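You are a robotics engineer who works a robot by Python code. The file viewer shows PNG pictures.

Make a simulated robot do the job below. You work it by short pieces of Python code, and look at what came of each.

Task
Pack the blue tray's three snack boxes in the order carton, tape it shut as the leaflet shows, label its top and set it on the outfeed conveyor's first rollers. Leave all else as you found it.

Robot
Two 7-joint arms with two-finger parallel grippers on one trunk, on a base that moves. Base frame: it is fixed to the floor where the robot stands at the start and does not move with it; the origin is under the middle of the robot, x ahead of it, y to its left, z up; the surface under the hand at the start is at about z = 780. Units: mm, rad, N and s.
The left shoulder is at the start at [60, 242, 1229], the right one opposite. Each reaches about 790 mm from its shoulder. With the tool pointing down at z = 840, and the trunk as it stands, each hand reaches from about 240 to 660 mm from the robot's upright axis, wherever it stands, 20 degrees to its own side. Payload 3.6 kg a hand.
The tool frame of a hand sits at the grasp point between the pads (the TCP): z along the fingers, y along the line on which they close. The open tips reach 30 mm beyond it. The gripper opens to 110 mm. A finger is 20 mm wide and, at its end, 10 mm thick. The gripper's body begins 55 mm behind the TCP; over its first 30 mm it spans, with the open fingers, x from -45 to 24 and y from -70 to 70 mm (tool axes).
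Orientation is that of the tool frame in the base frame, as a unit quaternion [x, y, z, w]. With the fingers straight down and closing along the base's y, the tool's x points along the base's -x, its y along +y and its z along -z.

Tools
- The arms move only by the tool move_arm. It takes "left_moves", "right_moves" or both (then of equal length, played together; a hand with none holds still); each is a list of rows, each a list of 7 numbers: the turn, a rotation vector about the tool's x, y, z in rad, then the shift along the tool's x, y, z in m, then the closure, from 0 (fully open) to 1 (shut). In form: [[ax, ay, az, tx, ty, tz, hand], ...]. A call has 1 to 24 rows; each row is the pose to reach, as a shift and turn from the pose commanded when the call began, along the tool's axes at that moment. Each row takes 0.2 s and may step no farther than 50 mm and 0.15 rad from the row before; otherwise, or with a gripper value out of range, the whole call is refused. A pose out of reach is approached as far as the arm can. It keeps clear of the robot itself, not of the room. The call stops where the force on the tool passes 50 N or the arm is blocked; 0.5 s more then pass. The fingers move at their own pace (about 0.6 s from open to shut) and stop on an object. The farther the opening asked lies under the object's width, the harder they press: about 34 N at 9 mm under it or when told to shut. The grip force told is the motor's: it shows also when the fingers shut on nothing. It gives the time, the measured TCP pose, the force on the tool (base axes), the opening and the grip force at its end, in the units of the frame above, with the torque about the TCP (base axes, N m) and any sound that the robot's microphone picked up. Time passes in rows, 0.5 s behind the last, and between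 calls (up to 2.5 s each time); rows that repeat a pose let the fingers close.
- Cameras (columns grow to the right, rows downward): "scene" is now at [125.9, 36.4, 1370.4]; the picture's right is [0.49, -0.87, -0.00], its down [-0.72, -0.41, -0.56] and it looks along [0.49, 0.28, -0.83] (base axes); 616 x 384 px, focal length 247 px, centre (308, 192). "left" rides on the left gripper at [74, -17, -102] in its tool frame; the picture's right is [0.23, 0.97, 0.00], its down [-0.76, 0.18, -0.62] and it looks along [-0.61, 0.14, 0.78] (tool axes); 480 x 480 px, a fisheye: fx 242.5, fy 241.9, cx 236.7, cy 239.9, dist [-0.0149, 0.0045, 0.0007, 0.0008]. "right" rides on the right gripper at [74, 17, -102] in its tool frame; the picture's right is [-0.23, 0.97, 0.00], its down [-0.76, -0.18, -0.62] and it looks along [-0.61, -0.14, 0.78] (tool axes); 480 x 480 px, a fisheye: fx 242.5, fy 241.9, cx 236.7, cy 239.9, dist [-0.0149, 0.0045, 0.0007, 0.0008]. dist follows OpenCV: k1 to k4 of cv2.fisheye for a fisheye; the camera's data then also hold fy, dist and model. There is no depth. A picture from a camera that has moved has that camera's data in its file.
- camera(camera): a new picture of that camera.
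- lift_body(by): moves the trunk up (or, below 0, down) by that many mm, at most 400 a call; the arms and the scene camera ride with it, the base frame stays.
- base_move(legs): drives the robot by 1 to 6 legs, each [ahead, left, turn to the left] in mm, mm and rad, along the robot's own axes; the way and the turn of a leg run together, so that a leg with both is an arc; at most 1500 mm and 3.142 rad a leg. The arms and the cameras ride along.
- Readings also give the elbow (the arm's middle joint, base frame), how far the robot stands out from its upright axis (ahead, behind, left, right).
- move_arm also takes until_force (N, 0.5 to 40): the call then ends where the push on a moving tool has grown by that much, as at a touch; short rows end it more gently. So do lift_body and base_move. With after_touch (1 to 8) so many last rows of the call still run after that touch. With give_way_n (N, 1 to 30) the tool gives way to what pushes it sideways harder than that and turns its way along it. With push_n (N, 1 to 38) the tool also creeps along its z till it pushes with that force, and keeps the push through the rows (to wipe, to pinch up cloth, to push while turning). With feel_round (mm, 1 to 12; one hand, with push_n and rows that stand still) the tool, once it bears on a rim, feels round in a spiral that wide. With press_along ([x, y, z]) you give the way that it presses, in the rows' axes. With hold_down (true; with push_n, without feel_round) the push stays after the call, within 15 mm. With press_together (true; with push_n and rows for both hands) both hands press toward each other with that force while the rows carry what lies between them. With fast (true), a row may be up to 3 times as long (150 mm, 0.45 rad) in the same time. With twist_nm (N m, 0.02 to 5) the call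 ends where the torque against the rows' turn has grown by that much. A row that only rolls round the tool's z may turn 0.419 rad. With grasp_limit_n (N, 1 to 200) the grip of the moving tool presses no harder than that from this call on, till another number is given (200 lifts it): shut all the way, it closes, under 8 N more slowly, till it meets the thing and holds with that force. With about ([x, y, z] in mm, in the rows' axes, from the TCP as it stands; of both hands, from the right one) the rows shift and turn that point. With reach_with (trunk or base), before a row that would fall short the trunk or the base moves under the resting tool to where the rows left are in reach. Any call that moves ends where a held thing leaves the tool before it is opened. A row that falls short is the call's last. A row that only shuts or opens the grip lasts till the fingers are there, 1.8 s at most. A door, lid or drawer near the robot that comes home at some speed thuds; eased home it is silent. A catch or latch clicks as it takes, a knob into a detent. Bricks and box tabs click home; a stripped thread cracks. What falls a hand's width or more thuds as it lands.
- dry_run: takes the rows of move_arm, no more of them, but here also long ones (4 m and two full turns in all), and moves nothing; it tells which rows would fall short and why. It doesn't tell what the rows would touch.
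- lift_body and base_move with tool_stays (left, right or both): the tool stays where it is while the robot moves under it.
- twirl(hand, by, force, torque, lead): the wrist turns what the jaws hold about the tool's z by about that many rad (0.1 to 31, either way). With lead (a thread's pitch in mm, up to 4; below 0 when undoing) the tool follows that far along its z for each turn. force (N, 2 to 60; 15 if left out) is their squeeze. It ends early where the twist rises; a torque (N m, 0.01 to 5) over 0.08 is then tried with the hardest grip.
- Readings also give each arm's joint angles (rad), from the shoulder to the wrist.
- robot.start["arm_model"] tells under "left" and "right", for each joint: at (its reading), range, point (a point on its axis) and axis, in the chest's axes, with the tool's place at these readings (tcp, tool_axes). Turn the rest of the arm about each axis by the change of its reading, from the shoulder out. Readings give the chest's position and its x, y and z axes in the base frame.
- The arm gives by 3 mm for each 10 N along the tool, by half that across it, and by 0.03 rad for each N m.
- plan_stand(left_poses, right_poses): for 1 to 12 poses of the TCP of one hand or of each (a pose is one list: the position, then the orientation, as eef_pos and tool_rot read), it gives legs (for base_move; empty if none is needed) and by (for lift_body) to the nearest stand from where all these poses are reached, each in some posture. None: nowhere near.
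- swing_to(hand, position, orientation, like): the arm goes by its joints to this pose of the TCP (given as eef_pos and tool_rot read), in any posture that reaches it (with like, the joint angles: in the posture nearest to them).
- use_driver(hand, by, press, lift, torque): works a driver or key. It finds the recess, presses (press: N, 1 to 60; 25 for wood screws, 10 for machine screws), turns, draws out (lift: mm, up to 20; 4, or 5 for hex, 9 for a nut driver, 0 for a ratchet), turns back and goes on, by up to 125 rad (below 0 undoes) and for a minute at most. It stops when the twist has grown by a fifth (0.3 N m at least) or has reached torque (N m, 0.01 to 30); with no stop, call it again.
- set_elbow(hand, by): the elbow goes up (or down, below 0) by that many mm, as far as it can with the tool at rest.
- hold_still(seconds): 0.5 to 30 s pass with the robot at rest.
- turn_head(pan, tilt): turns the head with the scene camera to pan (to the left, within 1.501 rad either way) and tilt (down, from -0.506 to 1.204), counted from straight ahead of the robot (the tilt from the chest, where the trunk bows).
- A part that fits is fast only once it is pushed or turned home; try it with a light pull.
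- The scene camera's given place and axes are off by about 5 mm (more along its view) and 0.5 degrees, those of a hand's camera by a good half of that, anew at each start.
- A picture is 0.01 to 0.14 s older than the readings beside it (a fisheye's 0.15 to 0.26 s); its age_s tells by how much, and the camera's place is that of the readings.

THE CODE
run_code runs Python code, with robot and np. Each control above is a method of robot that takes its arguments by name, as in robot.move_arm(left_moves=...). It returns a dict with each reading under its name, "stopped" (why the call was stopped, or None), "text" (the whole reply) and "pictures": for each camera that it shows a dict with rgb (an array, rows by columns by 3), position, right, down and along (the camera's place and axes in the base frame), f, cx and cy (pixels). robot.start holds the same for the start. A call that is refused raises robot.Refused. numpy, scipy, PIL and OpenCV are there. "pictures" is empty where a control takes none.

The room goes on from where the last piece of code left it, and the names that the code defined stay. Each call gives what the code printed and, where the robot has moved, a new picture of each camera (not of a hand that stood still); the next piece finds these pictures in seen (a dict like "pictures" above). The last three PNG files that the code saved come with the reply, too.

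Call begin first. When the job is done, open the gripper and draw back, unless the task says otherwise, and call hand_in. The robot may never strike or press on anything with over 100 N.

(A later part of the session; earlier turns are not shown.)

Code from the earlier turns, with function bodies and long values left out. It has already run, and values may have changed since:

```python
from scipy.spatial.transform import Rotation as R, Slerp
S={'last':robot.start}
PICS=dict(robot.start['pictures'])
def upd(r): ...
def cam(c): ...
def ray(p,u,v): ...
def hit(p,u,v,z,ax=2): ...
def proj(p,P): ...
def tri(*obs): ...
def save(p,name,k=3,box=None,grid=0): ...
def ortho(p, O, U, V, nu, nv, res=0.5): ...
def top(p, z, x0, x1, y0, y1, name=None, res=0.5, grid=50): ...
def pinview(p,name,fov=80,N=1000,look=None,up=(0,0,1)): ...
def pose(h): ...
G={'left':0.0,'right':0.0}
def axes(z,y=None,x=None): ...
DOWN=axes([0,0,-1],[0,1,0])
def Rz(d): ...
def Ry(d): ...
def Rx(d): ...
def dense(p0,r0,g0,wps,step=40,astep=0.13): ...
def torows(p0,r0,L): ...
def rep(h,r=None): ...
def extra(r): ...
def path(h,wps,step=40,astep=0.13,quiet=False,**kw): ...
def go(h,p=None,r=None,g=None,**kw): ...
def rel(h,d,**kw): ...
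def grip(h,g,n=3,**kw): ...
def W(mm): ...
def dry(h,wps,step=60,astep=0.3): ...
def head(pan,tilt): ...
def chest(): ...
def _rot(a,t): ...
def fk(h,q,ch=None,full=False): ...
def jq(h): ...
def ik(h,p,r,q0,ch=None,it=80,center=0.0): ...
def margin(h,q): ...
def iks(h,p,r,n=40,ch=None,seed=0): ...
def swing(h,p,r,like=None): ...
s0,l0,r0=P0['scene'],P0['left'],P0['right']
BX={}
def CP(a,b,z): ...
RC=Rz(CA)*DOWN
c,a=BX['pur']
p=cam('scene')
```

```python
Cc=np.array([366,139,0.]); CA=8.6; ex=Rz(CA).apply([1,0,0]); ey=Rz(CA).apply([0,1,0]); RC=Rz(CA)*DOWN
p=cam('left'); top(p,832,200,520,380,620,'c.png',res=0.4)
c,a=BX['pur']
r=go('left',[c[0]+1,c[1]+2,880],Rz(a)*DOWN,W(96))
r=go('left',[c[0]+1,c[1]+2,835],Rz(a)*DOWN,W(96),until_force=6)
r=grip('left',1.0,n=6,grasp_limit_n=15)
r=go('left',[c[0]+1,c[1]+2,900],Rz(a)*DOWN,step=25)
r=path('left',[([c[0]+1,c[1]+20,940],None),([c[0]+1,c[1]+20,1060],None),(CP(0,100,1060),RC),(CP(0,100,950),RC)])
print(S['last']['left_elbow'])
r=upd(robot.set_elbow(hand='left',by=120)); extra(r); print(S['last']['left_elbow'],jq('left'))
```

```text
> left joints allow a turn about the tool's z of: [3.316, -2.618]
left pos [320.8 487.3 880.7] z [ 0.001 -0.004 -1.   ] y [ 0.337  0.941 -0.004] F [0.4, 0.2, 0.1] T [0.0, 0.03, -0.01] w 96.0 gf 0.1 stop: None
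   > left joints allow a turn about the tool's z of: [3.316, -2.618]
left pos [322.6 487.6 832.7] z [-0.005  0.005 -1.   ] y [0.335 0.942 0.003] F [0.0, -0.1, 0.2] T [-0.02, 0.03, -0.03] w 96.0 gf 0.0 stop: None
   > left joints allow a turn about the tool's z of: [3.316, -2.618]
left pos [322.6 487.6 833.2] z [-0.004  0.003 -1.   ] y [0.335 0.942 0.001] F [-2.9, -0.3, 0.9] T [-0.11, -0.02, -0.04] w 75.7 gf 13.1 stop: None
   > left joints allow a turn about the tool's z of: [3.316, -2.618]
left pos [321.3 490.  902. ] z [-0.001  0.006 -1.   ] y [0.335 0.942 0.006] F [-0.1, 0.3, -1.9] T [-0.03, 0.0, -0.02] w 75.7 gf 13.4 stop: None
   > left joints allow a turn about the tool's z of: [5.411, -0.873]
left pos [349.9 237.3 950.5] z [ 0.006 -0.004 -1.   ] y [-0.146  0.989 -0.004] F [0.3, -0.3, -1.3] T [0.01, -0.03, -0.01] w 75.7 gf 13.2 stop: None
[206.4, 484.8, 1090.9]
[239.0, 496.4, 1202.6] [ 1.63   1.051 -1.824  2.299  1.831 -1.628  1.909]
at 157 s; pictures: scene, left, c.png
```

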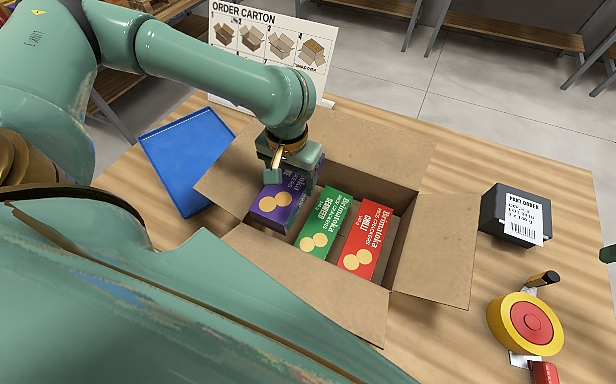

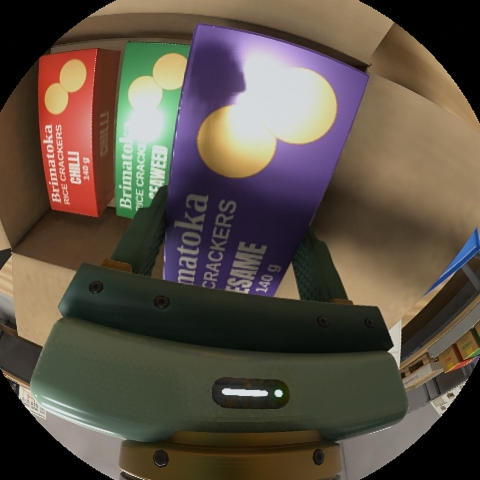

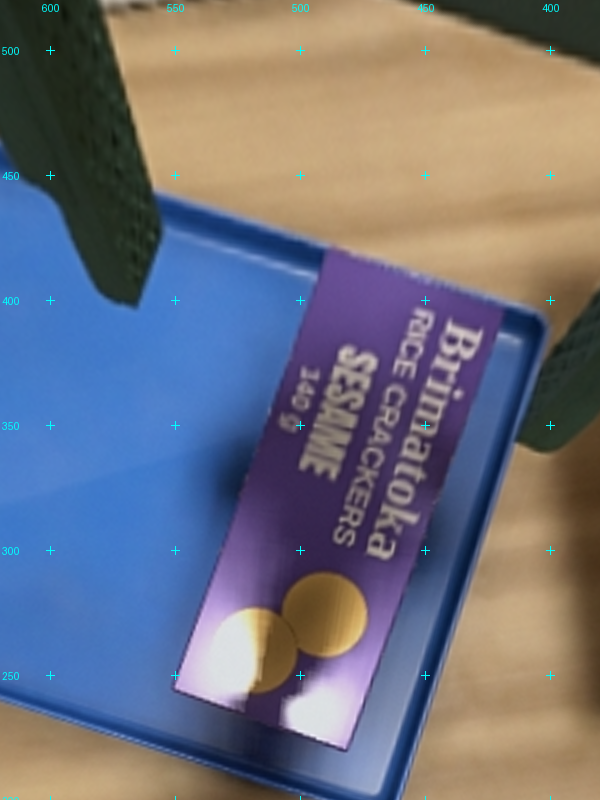

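```python
r=go('left',CP(1,97,869),RC,step=10,until_force=4)
if not r['stopped']:
    r=go('left',CP(1,62,869),RC,step=6,until_force=4)
    r=go('left',CP(1,84,869),RC,step=10)
    r=go('left',CP(1,84,828),RC,step=6,until_force=4)
print(S['last']['left_elbow'])
```

```text
> left joints allow a turn about the tool's z of: [4.712, -1.047]
   > stopped in row 9 (left hand): the force on the tool changed by as much as was asked; the commanded pose now lies on the row's line, as far along as the tool got
left pos [352.8 235.2 870.3] z [-0.002  0.002 -1.   ] y [-0.144  0.99   0.002] F [-0.6, -0.1, -0.4] T [-0.09, -0.04, -0.03] w 75.7 gf 13.0 stop: stopped in row 9 (left hand): the force on the tool changed by as much as was asked; the commanded pose now lies on the row's line, as far along as the tool got
[249.0, 485.5, 1163.2]
at 164 s; pictures: scene, left
```

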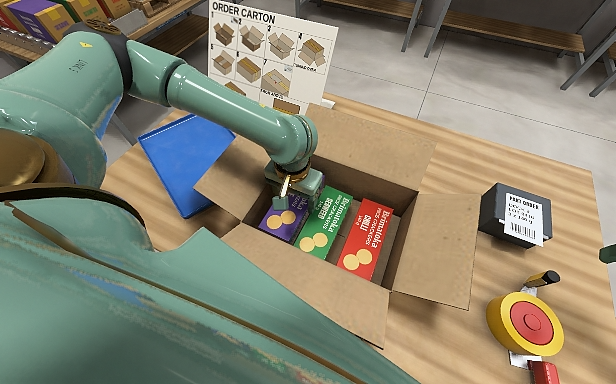

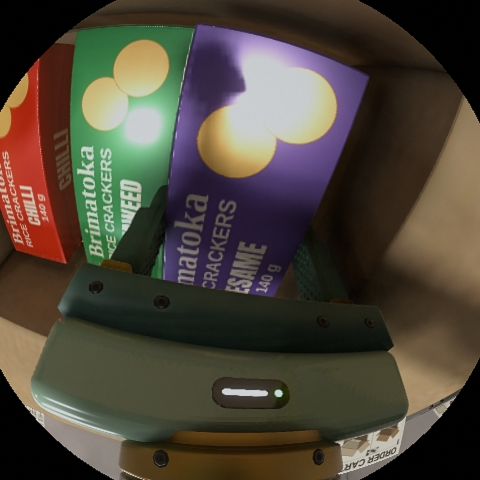

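```python
r=go('left',CP(1,97,874),RC,step=10)
r=go('left',CP(1,62,874),RC,step=6,until_force=4)
r=go('left',CP(1,84,874),RC,step=10)
r=go('left',CP(1,84,828),RC,step=6,until_force=4)
print(S['last']['left_elbow'])
```

```text
> left joints allow a turn about the tool's z of: [4.712, -1.047]
left pos [351.8 234.8 872.3] z [-0.004  0.002 -1.   ] y [-0.156  0.988  0.002] F [0.4, 0.7, -1.8] T [0.01, 0.01, -0.02] w 75.7 gf 13.0 stop: None
   > left joints allow a turn about the tool's z of: [4.887, -1.047]
left pos [358.2 201.1 875.3] z [ 0.    -0.002 -1.   ] y [-0.154  0.988 -0.002] F [0.0, 1.4, -1.8] T [0.1, 0.05, 0.05] w 75.7 gf 13.5 stop: None
   > left joints allow a turn about the tool's z of: [4.887, -1.047]
left pos [353.9 220.5 873.6] z [ 0.    -0.002 -1.   ] y [-0.146  0.989 -0.002] F [-0.1, 0.2, -2.2] T [0.02, 0.03, 0.01] w 75.7 gf 13.5 stop: None
   > left joints allow a turn about the tool's z of: [4.887, -1.047]
   > stopped in row 8 (left hand): the force on the tool changed by as much as was asked; the commanded pose now lies on the row's line, as far along as the tool got
left pos [355.5 222.4 837.8] z [ 0.  0. -1.] y [-0.144  0.99   0.   ] F [-0.2, -0.4, -1.0] T [0.02, 0.05, -0.03] w 75.7 gf 13.1 stop: stopped in row 8 (left hand): the force on the tool changed by as much as was asked; the commanded pose now lies on the row's line, as far along as the tool got
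[259.3, 470.7, 1142.6]
at 172 s; pictures: scene, left
```

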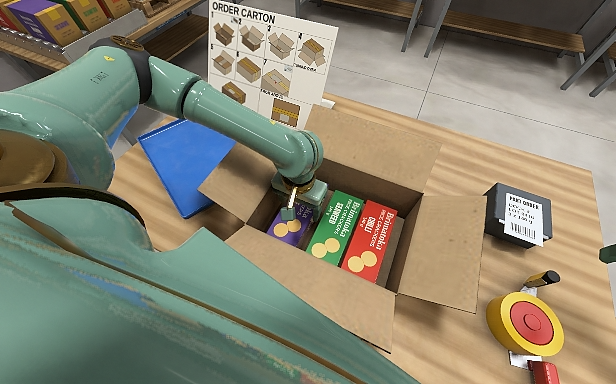

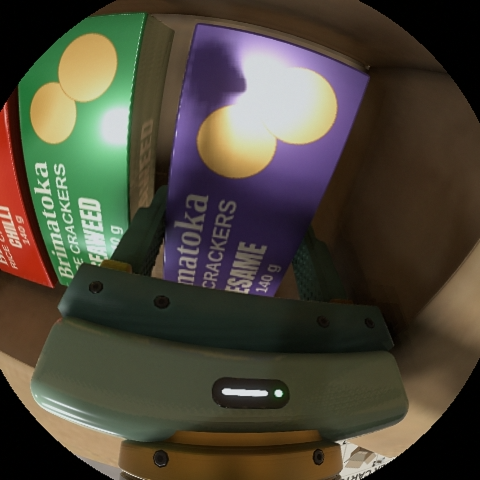

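```python
r=go('left',CP(1,80,838),RC,step=6)
r=grip('left',W(84),n=4)
r=go('left',CP(1,80,930),RC,step=15)
r=path('left',[(CP(0,80,1060),RC),(CP(0,260,1080),RC)])
p=cam('scene'); top(p,908,150,560,-100,380,'a.png',res=0.5)
```

```text
> left joints allow a turn about the tool's z of: [4.887, -1.047]
left pos [355.1 218.7 837.5] z [-0.     0.002 -1.   ] y [-0.152  0.988  0.002] F [0.4, 1.0, -2.5] T [0.02, -0.02, 0.0] w 75.7 gf 13.7 stop: None
   > left joints allow a turn about the tool's z of: [4.887, -1.047]
left pos [354.5 218.2 837.1] z [ 0.002  0.004 -1.   ] y [-0.152  0.988  0.004] F [0.3, 0.5, 0.0] T [0.01, -0.01, 0.03] w 84.9 gf 0.0 stop: None
   > left joints allow a turn about the tool's z of: [5.061, -1.047]
left pos [353.9 220.  930.5] z [ 0.002  0.002 -1.   ] y [-0.152  0.988  0.002] F [0.0, 0.4, 0.5] T [0.0, 0.02, 0.01] w 84.2 gf 0.0 stop: None
   > left joints allow a turn about the tool's z of: [4.538, -1.396]
left pos [ 327.1  397.2 1080.7] z [-0.001 -0.008 -1.   ] y [-0.154  0.988 -0.008] F [0.7, -0.6, -0.2] T [0.0, 0.06, -0.01] w 84.2 gf 0.1 stop: None
at 182 s; pictures: scene, left, a.png
```

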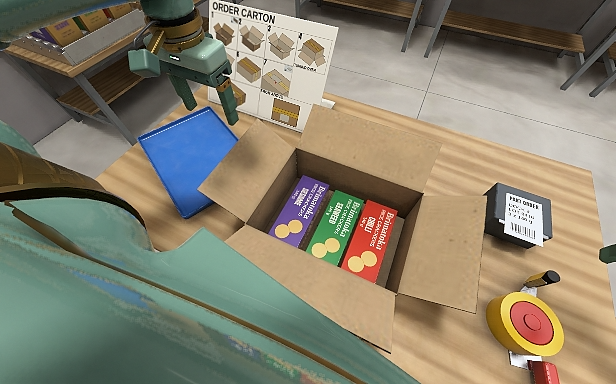

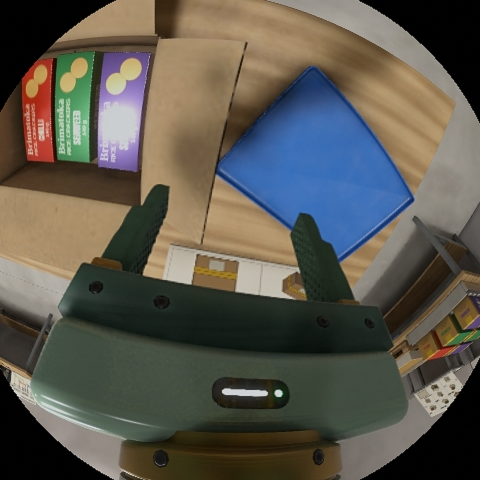

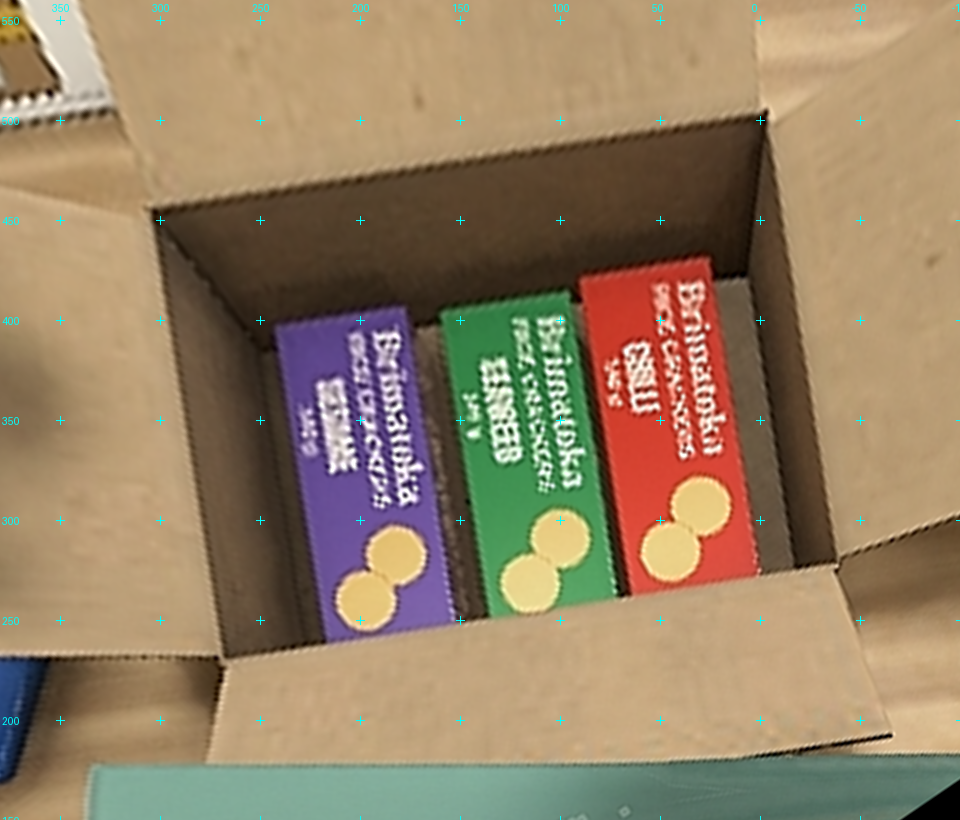

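```python
def setC(x,y,a):
    global Cc,CA,ex,ey,RC
    Cc=np.array([x,y,0.]); CA=a; ex=Rz(CA).apply([1,0,0]); ey=Rz(CA).apply([0,1,0]); RC=Rz(CA)*DOWN
setC(366.5,131,8.9)
def both(wl,wr,step=40,astep=0.13,dryrun=False,quiet=False,**kw):
    st={h:(*pose(h),G[h]) for h in ('left','right')}; LL={'left':[],'right':[]}
    for a,b in zip(wl,wr):
        tg={}; n=1
        for h,w in (('left',a),('right',b)):
            p,r,g=st[h]; w=w or (None,)
            p1=p if w[0] is None else np.array(w[0],float); r1=r if (len(w)<2 or w[1] is None) else w[1]; g1=g if (len(w)<3 or w[2] is None) else w[2]
            tg[h]=(p1,r1,g1); n=max(n,int(np.ceil(max(np.linalg.norm(p1-p)/step,(r.inv()*r1).magnitude()/astep))))
        if dryrun: n=1
        for h in tg:
            p,r,g=st[h]; p1,r1,g1=tg[h]; rv=(r.inv()*r1).as_rotvec()
            LL[h]+=[(p+(p1-p)*i/n,r*R.from_rotvec(rv*i/n),g1) for i in range(1,n+1)]; st[h]=tg[h]
    if dryrun:
        r=robot.dry_run(left_moves=torows(*pose('left'),LL['left']),right_moves=torows(*pose('right'),LL['right'])); print(r['text']); return r
    while LL['left']:
        C={h:LL[h][:24] for h in LL}; LL={h:LL[h][24:] for h in LL}
        r=upd(robot.move_arm(left_moves=torows(*pose('left'),C['left']),right_moves=torows(*pose('right'),C['right']),**kw)); extra(r)
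        for h in C: G[h]=C[h][-1][2]
        if r['stopped']: break
        if LL['left'] and max(np.linalg.norm(pose(h)[0]-C[h][-1][0]) for h in C)>12: print('short'); break
    if not quiet: rep('left',r); rep('right',r)
    return r
ZT=910
def sflap(side,o,hg,tilt=40,a=0):
    # side +1 left, -1 right ; tip position relative to the hinge
    Rt=Rz(CA)*Rx(-side*tilt)*DOWN; tip=CP(a,side*(156+o),ZT+hg)
    return (tip-30*Rt.apply([0,0,1]),Rt,1.0)
def arc(side,ang,r=85,**k): return sflap(side,-r*np.sin(np.radians(ang)),r*np.cos(np.radians(ang)),**k)
print(sflap(1,0,0)[1].apply([0,0,1]))
seq=lambda s:[sflap(s,135,130),sflap(s,130,35),arc(s,-70)]+[arc(s,a) for a in (-50,-25,0,25,50,70,85)]
both(seq(1),seq(-1),dryrun=True)
```

```text
[ 0.099 -0.635 -0.766]
every row is in reach
at 184 s; pictures: scene
```

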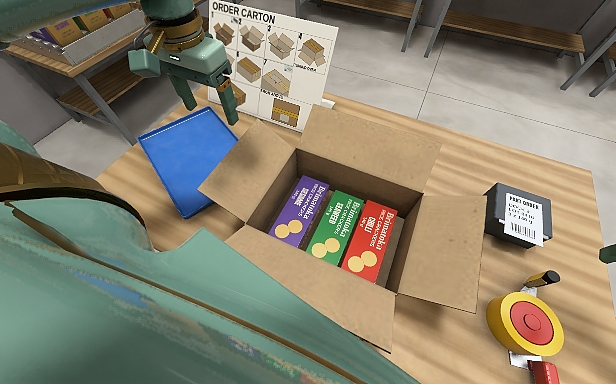

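```python
r=both(seq(1)[:2],seq(-1)[:2])
print(S['last']['left_elbow'],S['last']['right_elbow'],jq('left'),jq('right'))
p=head(0.3,1.0); save(p,'a.png',2.5)
```

```text
> left joints allow a turn about the tool's z of: [4.014, -2.618]
   > right joints allow a turn about the tool's z of: [2.793, -4.712]
left pos [320.8 431.6 966.7] z [ 0.098 -0.635 -0.766] y [-0.113  0.758 -0.643] F [1.2, -0.2, 0.2] T [0.01, 0.04, 0.0] w 35.9 gf 0.0 stop: None
right pos [ 412.9 -169.4  969.8] z [-0.103  0.635 -0.766] y [-0.12   0.757  0.643] F [-0.9, -0.5, -0.6] T [0.0, -0.02, 0.0] w 0.0 gf 24.7 stop: None
[22.5, 551.0, 1192.1] [235.3, -495.1, 1162.4] [ 1.984  1.792 -2.159  1.854  2.559 -1.424  0.419] [ 1.351  1.042 -1.499  1.937  2.25  -1.171  0.852]
at 191 s; pictures: scene, right, left, a.png
```

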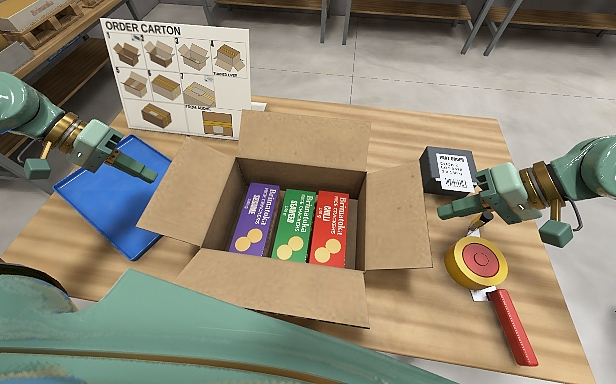

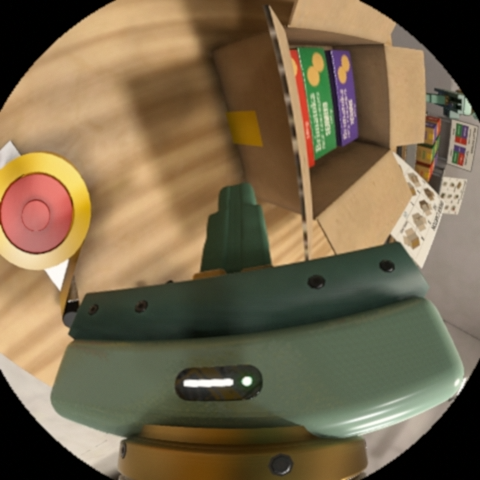

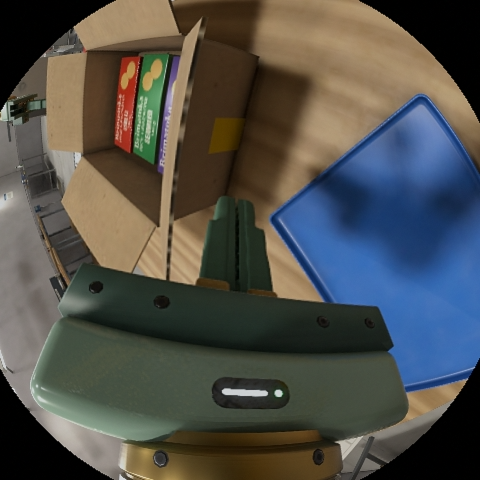

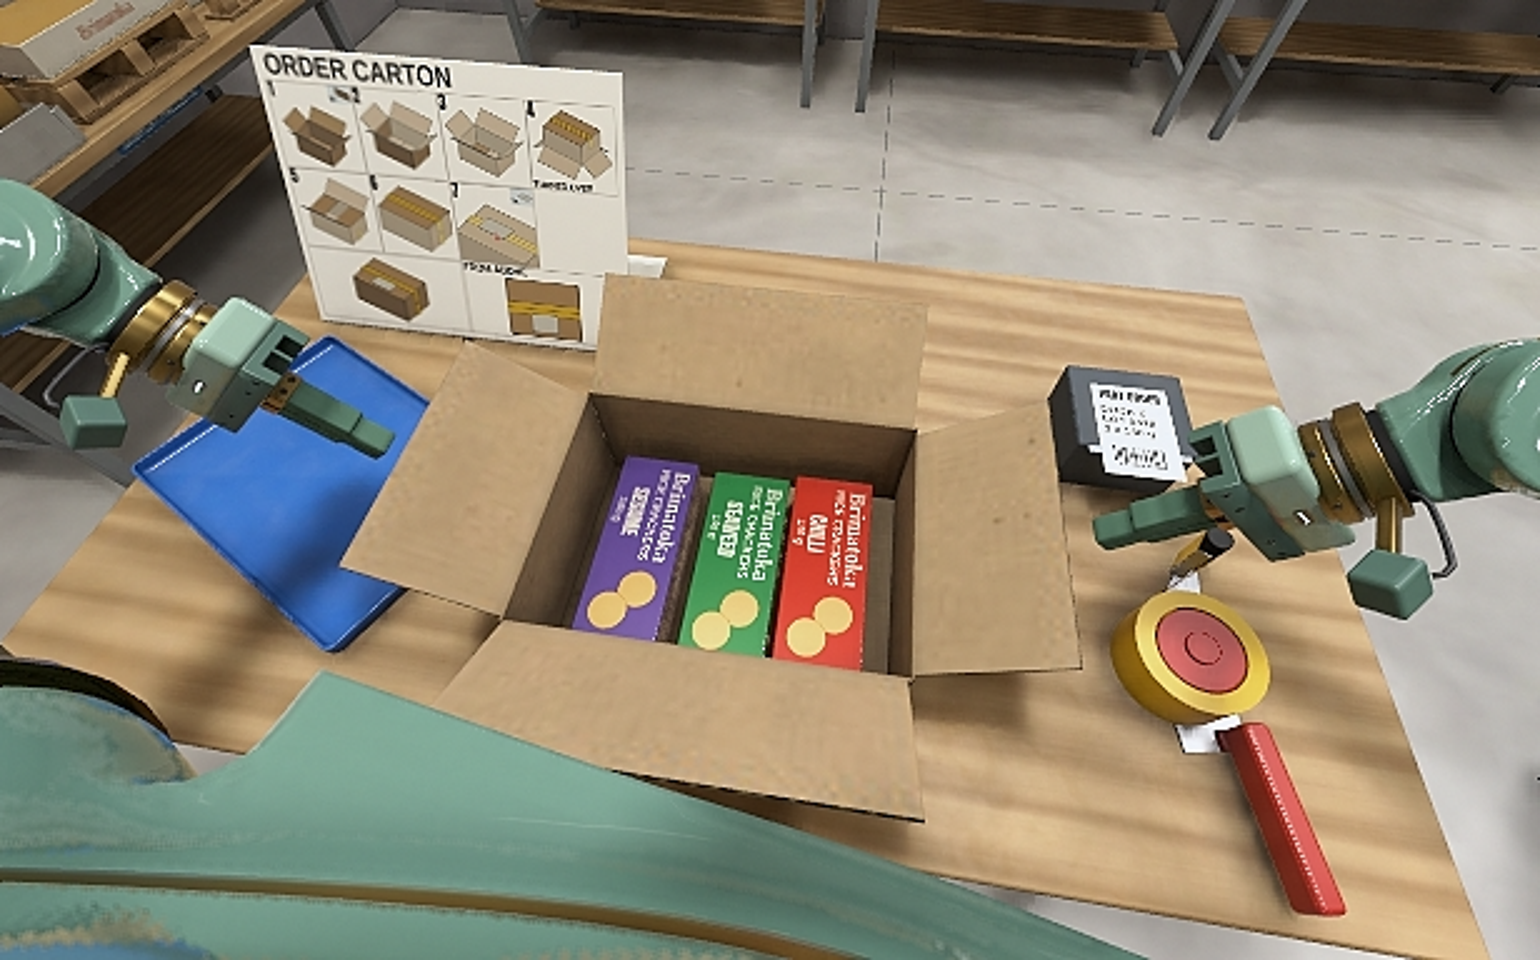

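```python
A=[-72,-55,-40,-25,-10]
r=both([arc(1,a) for a in A],[arc(-1,a) for a in A],step=12,until_force=8)
```

```text
> left joints allow a turn about the tool's z of: [3.84, -2.094]
   > right joints allow a turn about the tool's z of: [2.618, -4.538]
left pos [ 337.   319.3 1016.7] z [ 0.097 -0.629 -0.771] y [-0.116  0.763 -0.636] F [0.3, 1.1, -1.5] T [0.07, 0.0, -0.02] w 0.0 gf 0.1 stop: None
right pos [ 396.3  -58.  1017. ] z [-0.103  0.633 -0.767] y [-0.12   0.758  0.641] F [-1.1, -0.9, -1.3] T [-0.05, 0.03, 0.01] w 0.0 gf 24.9 stop: None
at 199 s; pictures: scene, right, left
```

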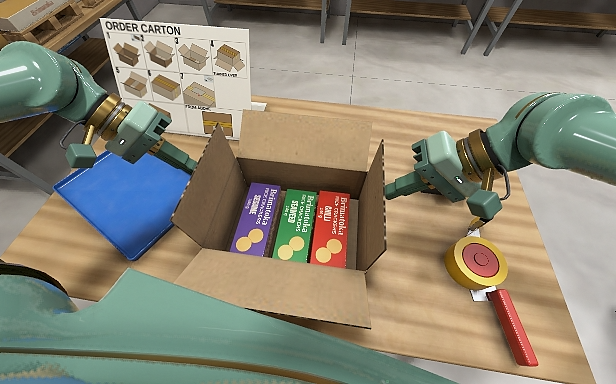

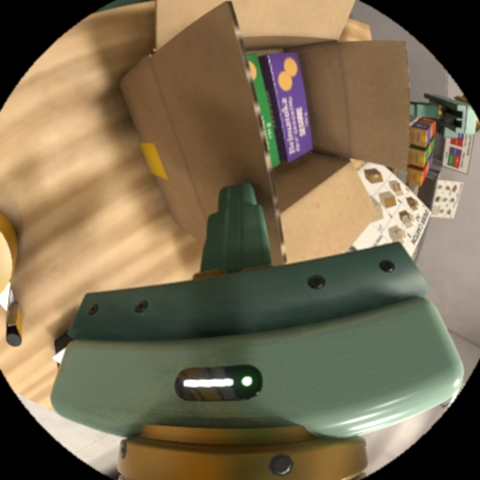

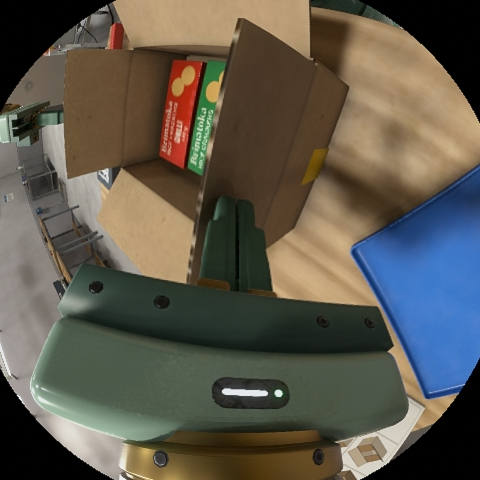

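```python
A=[5,20,35,50,65,78,86]
r=both([arc(1,a,r=80) for a in A],[arc(-1,a,r=80) for a in A],step=12,until_force=8)
r=upd(robot.hold_still(seconds=1)); rep('left',r); rep('right',r)
```

```text
> left joints allow a turn about the tool's z of: [3.84, -2.269]
   > right joints allow a turn about the tool's z of: [1.571, -4.363]
left pos [350.7 222.2 939.6] z [ 0.095 -0.642 -0.761] y [-0.118  0.751 -0.649] F [0.0, -0.7, 3.7] T [-0.06, -0.01, 0.03] w 0.0 gf 0.0 stop: None
right pos [381.4  36.2 938.6] z [-0.091  0.639 -0.764] y [-0.115  0.755  0.645] F [1.3, -1.8, 2.5] T [0.02, -0.03, -0.02] w 0.0 gf 24.9 stop: None
left pos [350.7 222.2 939.6] z [ 0.095 -0.642 -0.761] y [-0.118  0.751 -0.649] F [0.6, -1.9, 2.8] T [-0.1, 0.0, -0.01] w 0.0 gf 0.1 stop: None
right pos [381.4  36.2 938.6] z [-0.091  0.639 -0.764] y [-0.115  0.755  0.645] F [0.9, -0.9, 2.1] T [0.05, 0.0, 0.03] w 0.0 gf 24.7 stop: None
at 209 s; pictures: scene, right, left
```

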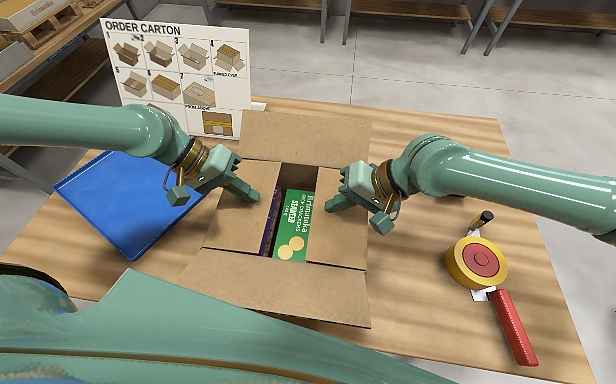

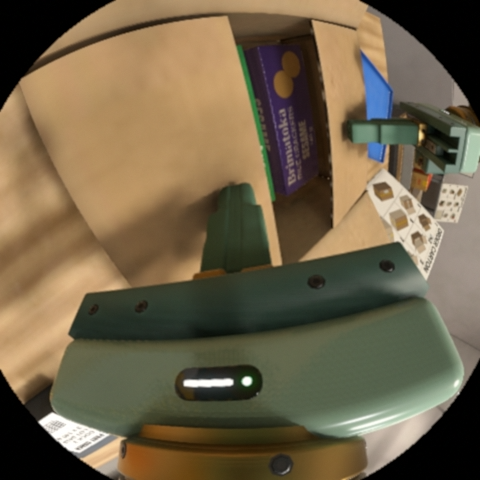

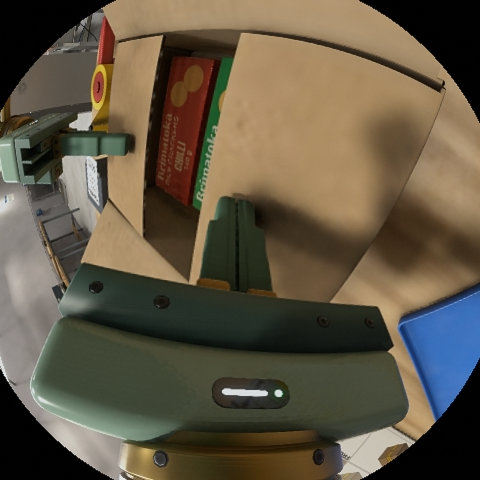

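```python
A=[70,55,40,25]
r=both([arc(1,a,r=80) for a in A],[arc(-1,a,r=80) for a in A],step=12)
r=upd(robot.hold_still(seconds=2)); rep('left',r); rep('right',r)
```

```text
> left joints allow a turn about the tool's z of: [3.84, -2.094]
   > right joints allow a turn about the tool's z of: [2.618, -4.538]
left pos [ 344.8  272.2 1003.3] z [ 0.105 -0.634 -0.766] y [-0.121  0.756 -0.643] F [0.5, -0.4, 1.0] T [-0.03, 0.02, -0.02] w 0.3 gf 0.2 stop: None
right pos [ 389.9   -6.6 1004.9] z [-0.104  0.636 -0.765] y [-0.117  0.756  0.644] F [-0.3, -0.8, -0.7] T [0.0, 0.01, -0.01] w 0.0 gf 24.6 stop: None
left pos [ 344.8  272.1 1003. ] z [ 0.105 -0.634 -0.766] y [-0.121  0.756 -0.643] F [1.2, 0.2, -0.2] T [0.0, 0.01, 0.0] w 0.3 gf 0.0 stop: None
right pos [ 390.1   -6.8 1004.9] z [-0.104  0.636 -0.765] y [-0.117  0.756  0.644] F [-0.3, 0.5, 0.0] T [-0.02, 0.0, -0.03] w 0.0 gf 25.2 stop: None
at 215 s; pictures: scene, right, left
```

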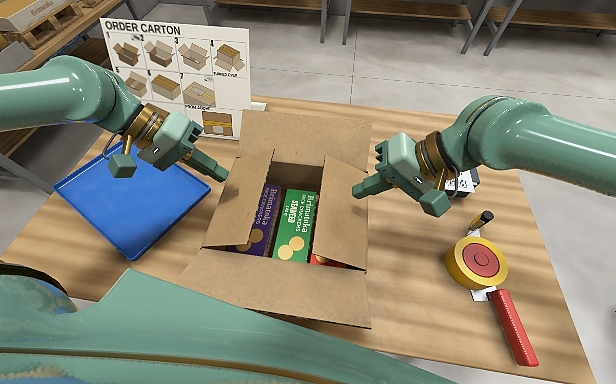

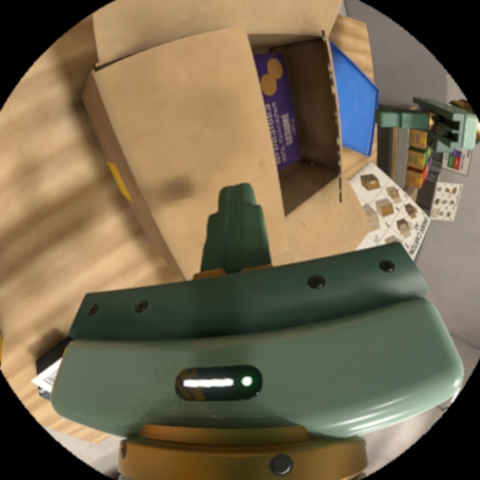

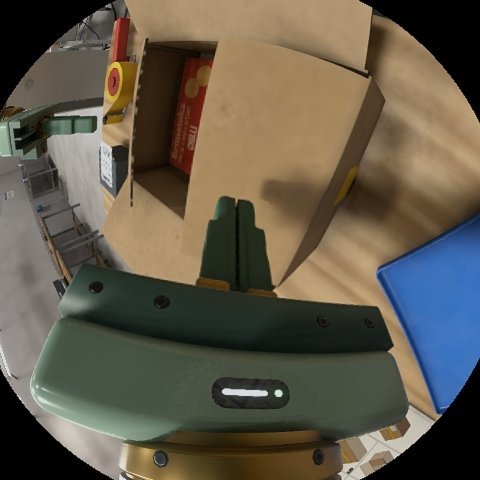

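```python
A=[(45,32),(65,25),(85,18),(97,15),(108,15)]
r=both([arc(1,a,r=78,tilt=t) for a,t in A],[arc(-1,a,r=78,tilt=t) for a,t in A],step=10,until_force=8)
p=cam('scene'); save(p,'a.png',2.5)
A=[(95,15),(80,15),(60,15)]
r=both([arc(1,a,r=78,tilt=t) for a,t in A],[arc(-1,a,r=78,tilt=t) for a,t in A],step=12)
```

```text
> left joints allow a turn about the tool's z of: [4.538, -1.222]
   > right joints allow a turn about the tool's z of: [1.222, -4.712]
left pos [352.7 219.1 917.9] z [ 0.042 -0.255 -0.966] y [-0.153  0.954 -0.259] F [1.6, -3.4, 2.6] T [-0.11, -0.07, 0.0] w 0.2 gf 0.0 stop: None
right pos [379.5  41.7 914.8] z [-0.033  0.258 -0.966] y [-0.155  0.953  0.26 ] F [-0.1, -0.2, 2.7] T [0.01, -0.04, 0.05] w 0.0 gf 24.8 stop: None
   > left joints allow a turn about the tool's z of: [4.712, -1.396]
   > right joints allow a turn about the tool's z of: [2.094, -5.061]
left pos [351.7 226.1 977. ] z [ 0.037 -0.254 -0.967] y [-0.142  0.956 -0.256] F [0.5, -0.1, -0.3] T [0.0, 0.01, -0.03] w 0.2 gf 0.0 stop: None
right pos [381.6  36.8 977.4] z [-0.042  0.255 -0.966] y [-0.153  0.954  0.259] F [0.9, -1.0, -0.7] T [0.02, 0.02, -0.02] w 0.0 gf 24.9 stop: None
at 226 s; pictures: scene, right, left, a.png
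```

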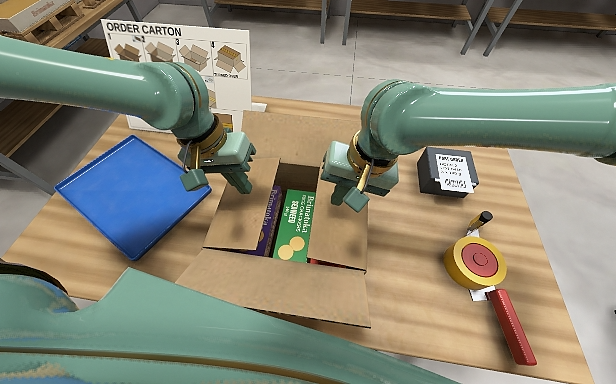

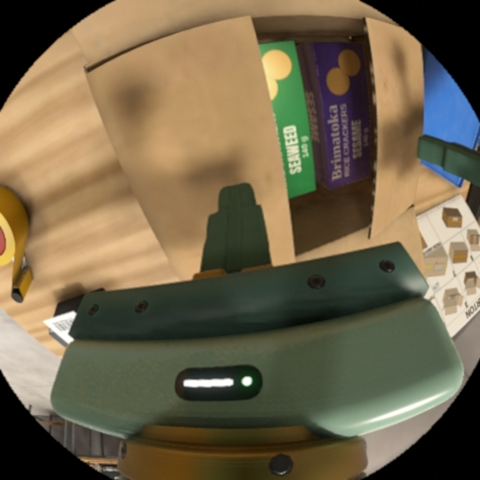

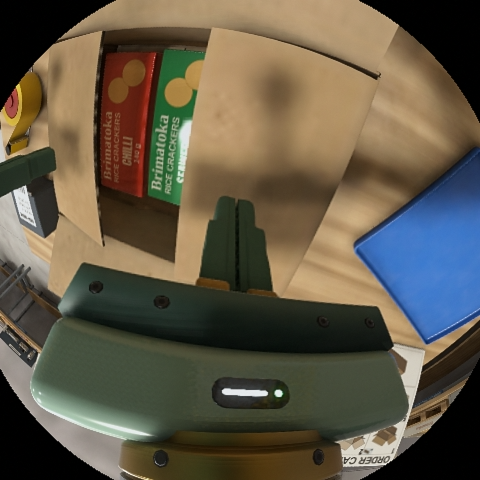

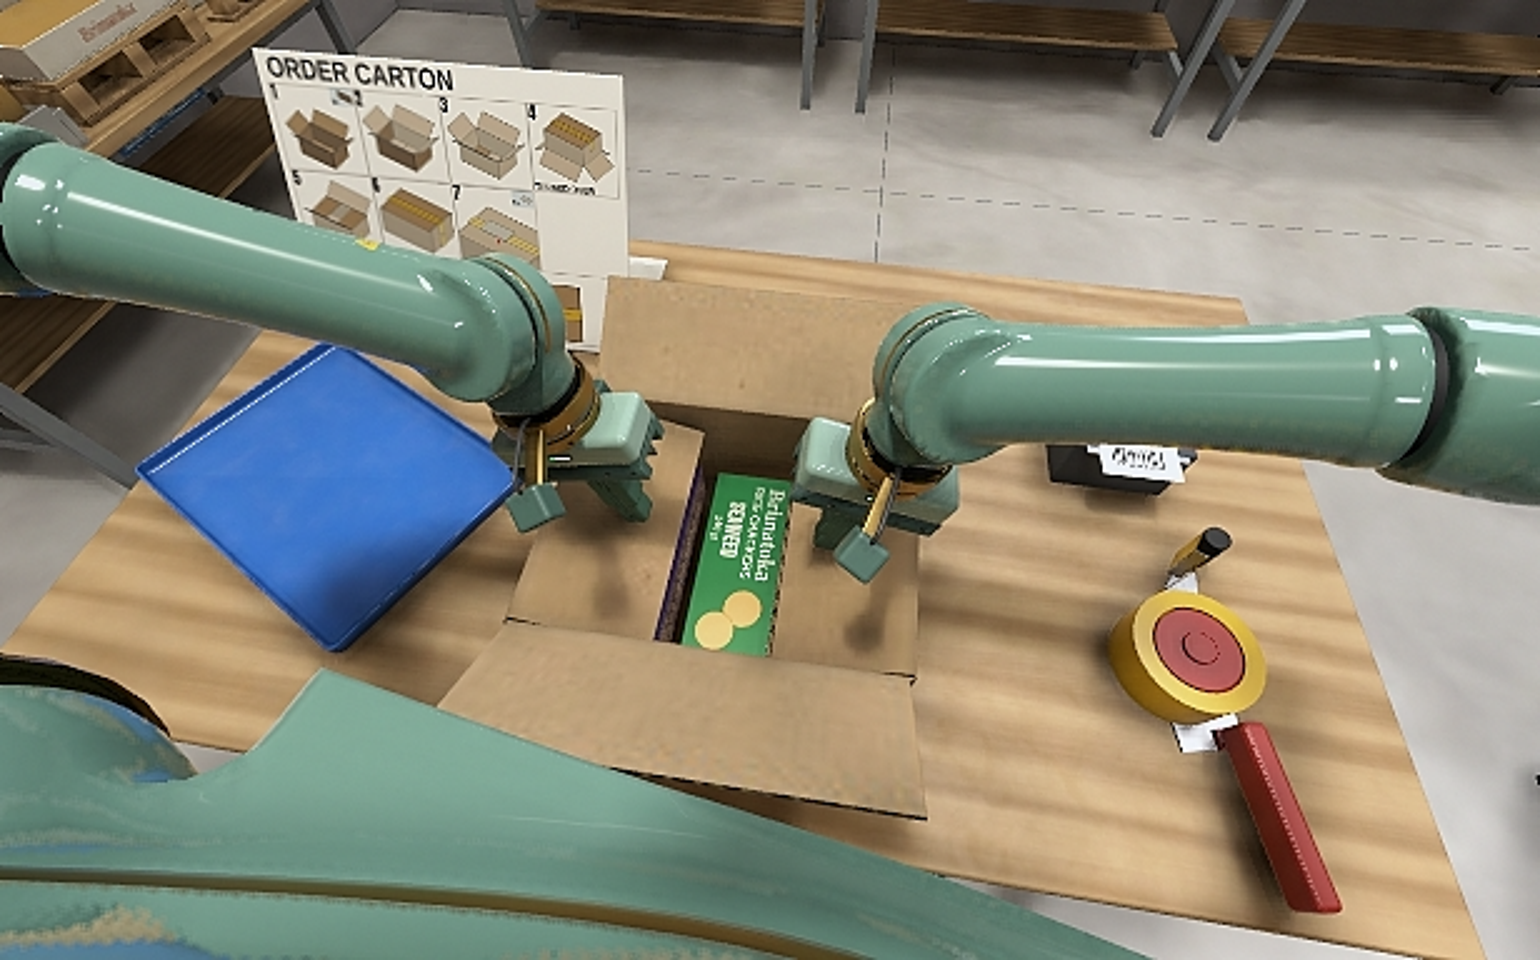

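```python
A=[(85,12),(100,10),(112,8),(121,8)]
r=both([arc(1,a,r=78,tilt=t) for a,t in A],[arc(-1,a,r=78,tilt=t) for a,t in A],step=10,until_force=8)
A=[(105,10),(85,12),(60,15)]
r=both([arc(1,a,r=78,tilt=t) for a,t in A],[arc(-1,a,r=78,tilt=t) for a,t in A],step=12)
r=both([(CP(0,260,1060),RC)],[(CP(0,-260,1060),RC)])
p=cam('scene'); save(p,'a.png',2.5)
```

```text
> left joints allow a turn about the tool's z of: [4.712, -1.222]
   > right joints allow a turn about the tool's z of: [1.222, -4.887]
left pos [352.2 224.6 899.7] z [ 0.019 -0.135 -0.991] y [-0.157  0.978 -0.136] F [-0.2, -2.7, 3.7] T [-0.08, 0.0, -0.02] w 0.1 gf 0.1 stop: None
right pos [380.1  39.6 900.5] z [-0.025  0.138 -0.99 ] y [-0.152  0.978  0.14 ] F [1.3, 2.6, 1.9] T [0.05, -0.03, 0.0] w 0.0 gf 25.1 stop: None
   > left joints allow a turn about the tool's z of: [4.712, -1.396]
   > right joints allow a turn about the tool's z of: [2.094, -5.061]
left pos [351.9 225.7 976.6] z [ 0.038 -0.258 -0.965] y [-0.15   0.954 -0.26 ] F [-0.3, 0.0, -0.4] T [-0.01, 0.0, -0.01] w 0.1 gf 0.0 stop: None
right pos [381.4  34.5 976.5] z [-0.045  0.249 -0.967] y [-0.147  0.956  0.253] F [0.5, -0.5, 0.0] T [-0.02, -0.01, 0.0] w 0.0 gf 24.8 stop: None
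   > left joints allow a turn about the tool's z of: [4.538, -1.396]
   > right joints allow a turn about the tool's z of: [1.92, -5.411]
left pos [ 324.2  386.8 1062.1] z [ 0.008 -0.001 -1.   ] y [-0.152  0.988 -0.003] F [-0.6, -0.3, -0.2] T [-0.01, -0.01, -0.05] w 0.1 gf 0.0 stop: None
right pos [ 407.1 -124.3 1061.1] z [ 0.008  0.003 -1.   ] y [-0.15   0.989  0.001] F [0.0, -0.1, 0.1] T [-0.02, -0.06, -0.03] w 0.0 gf 24.9 stop: None
at 236 s; pictures: scene, right, left, a.png
```

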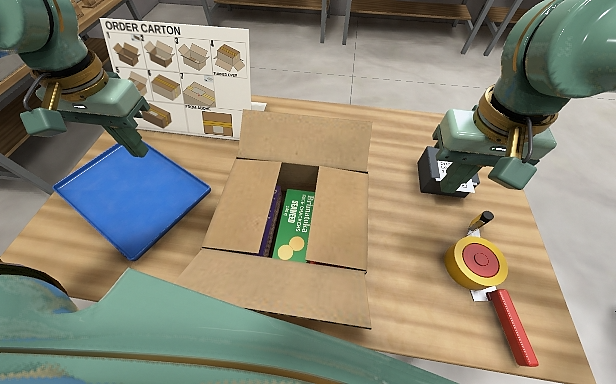

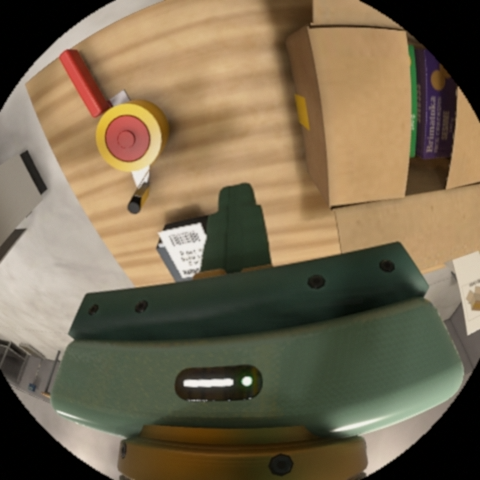

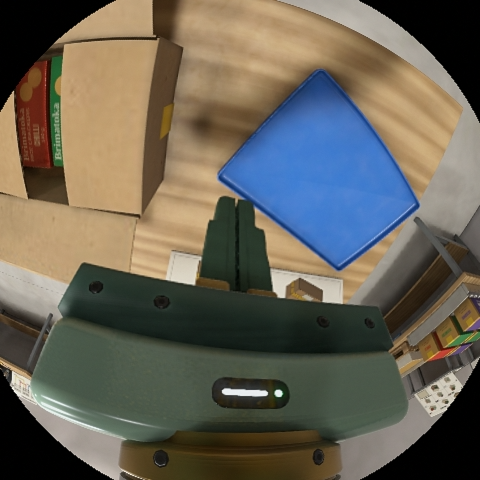

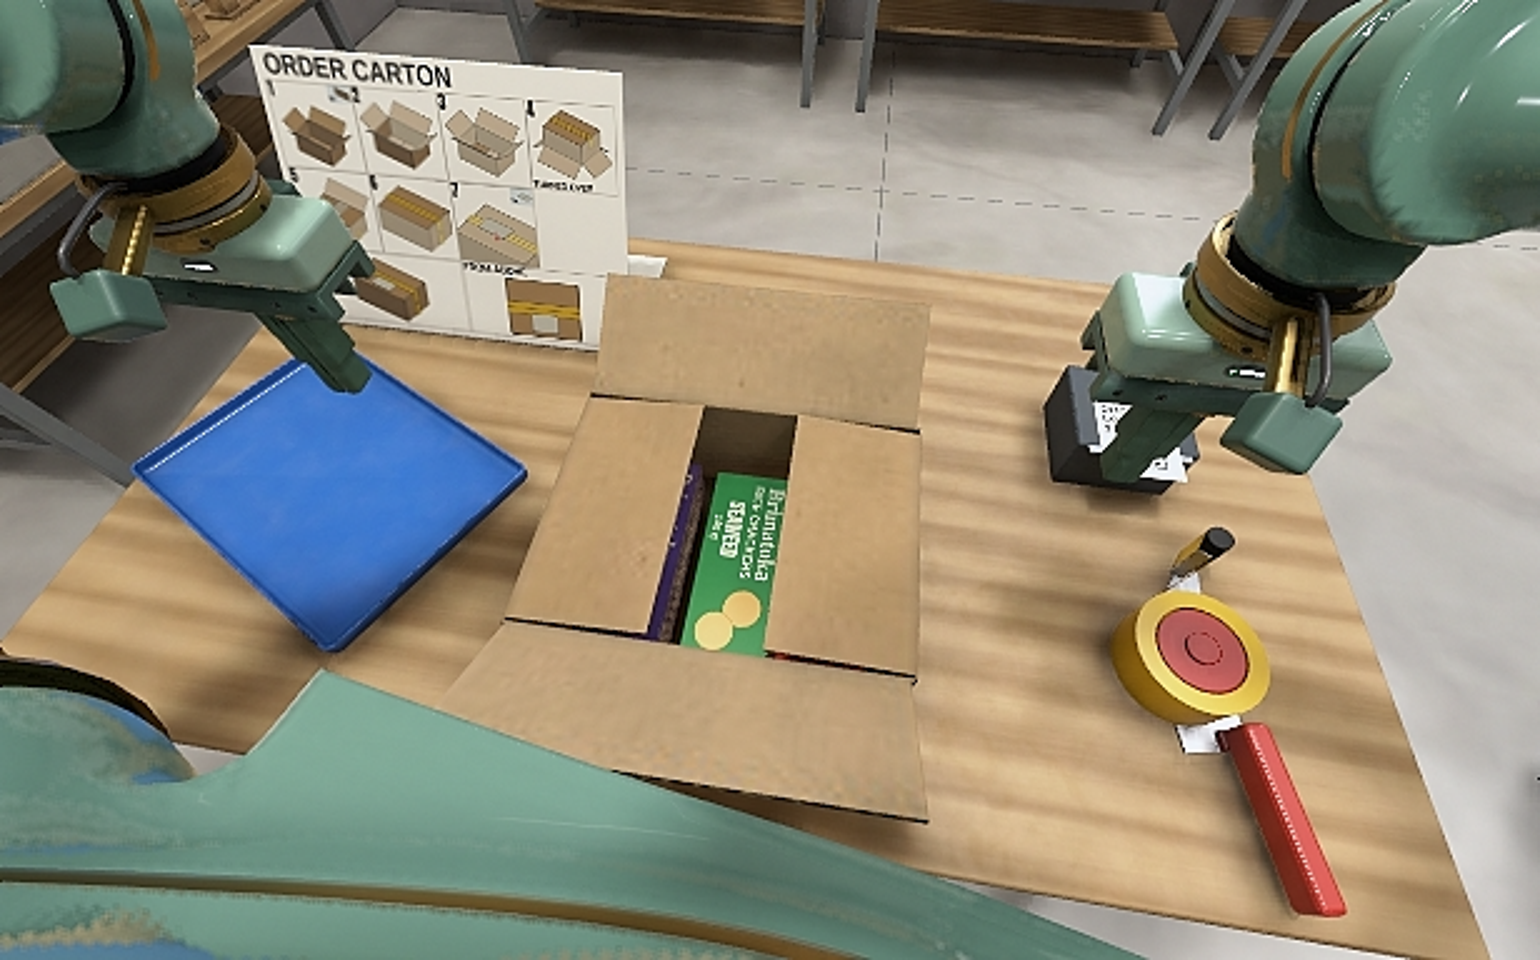

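```python
pr=cam('right'); pl=cam('left')
top(pr,910,180,560,-100,380,'a.png',res=0.5); top(pl,910,180,560,-100,380,'b.png',res=0.5)
HW=114
def lflap(side,o,hg,tilt=15,b=0,roll=0):
    # side +1 far, -1 near
    Rt=Rz(CA)*Rx(-roll)*Ry(side*tilt)*DOWN; tip=CP(side*(HW+o),b,ZT+hg)
    return (tip-30*Rt.apply([0,0,1]),Rt,1.0)
def lseq(side,tilt=15,**k):
    t=np.radians(tilt); out=[lflap(side,128,130,tilt,**k),lflap(side,122,17,tilt,**k)]
    for ph,dep in zip(np.linspace(58,tilt,5),np.linspace(42,30,5)):
        p=np.radians(ph); out.append(lflap(side,111*np.sin(p)+10/np.cos(t)-dep*np.tan(t),111*np.cos(p)-dep,tilt,**k))
    return out
def larc(side,ang,r=82,**k): return lflap(side,-r*np.sin(np.radians(ang)),r*np.cos(np.radians(ang)),**k)
print(lflap(1,0,0,roll=15)[1].apply([0,0,1]))
dry('left',lseq(1,b=50,roll=15)+[larc(1,a,b=50,roll=15) for a in (0,30,60,85)])
```

```text
[-0.217 -0.287 -0.933]
every row is in reach
at 236 s; pictures: scene, a.png, b.png
```

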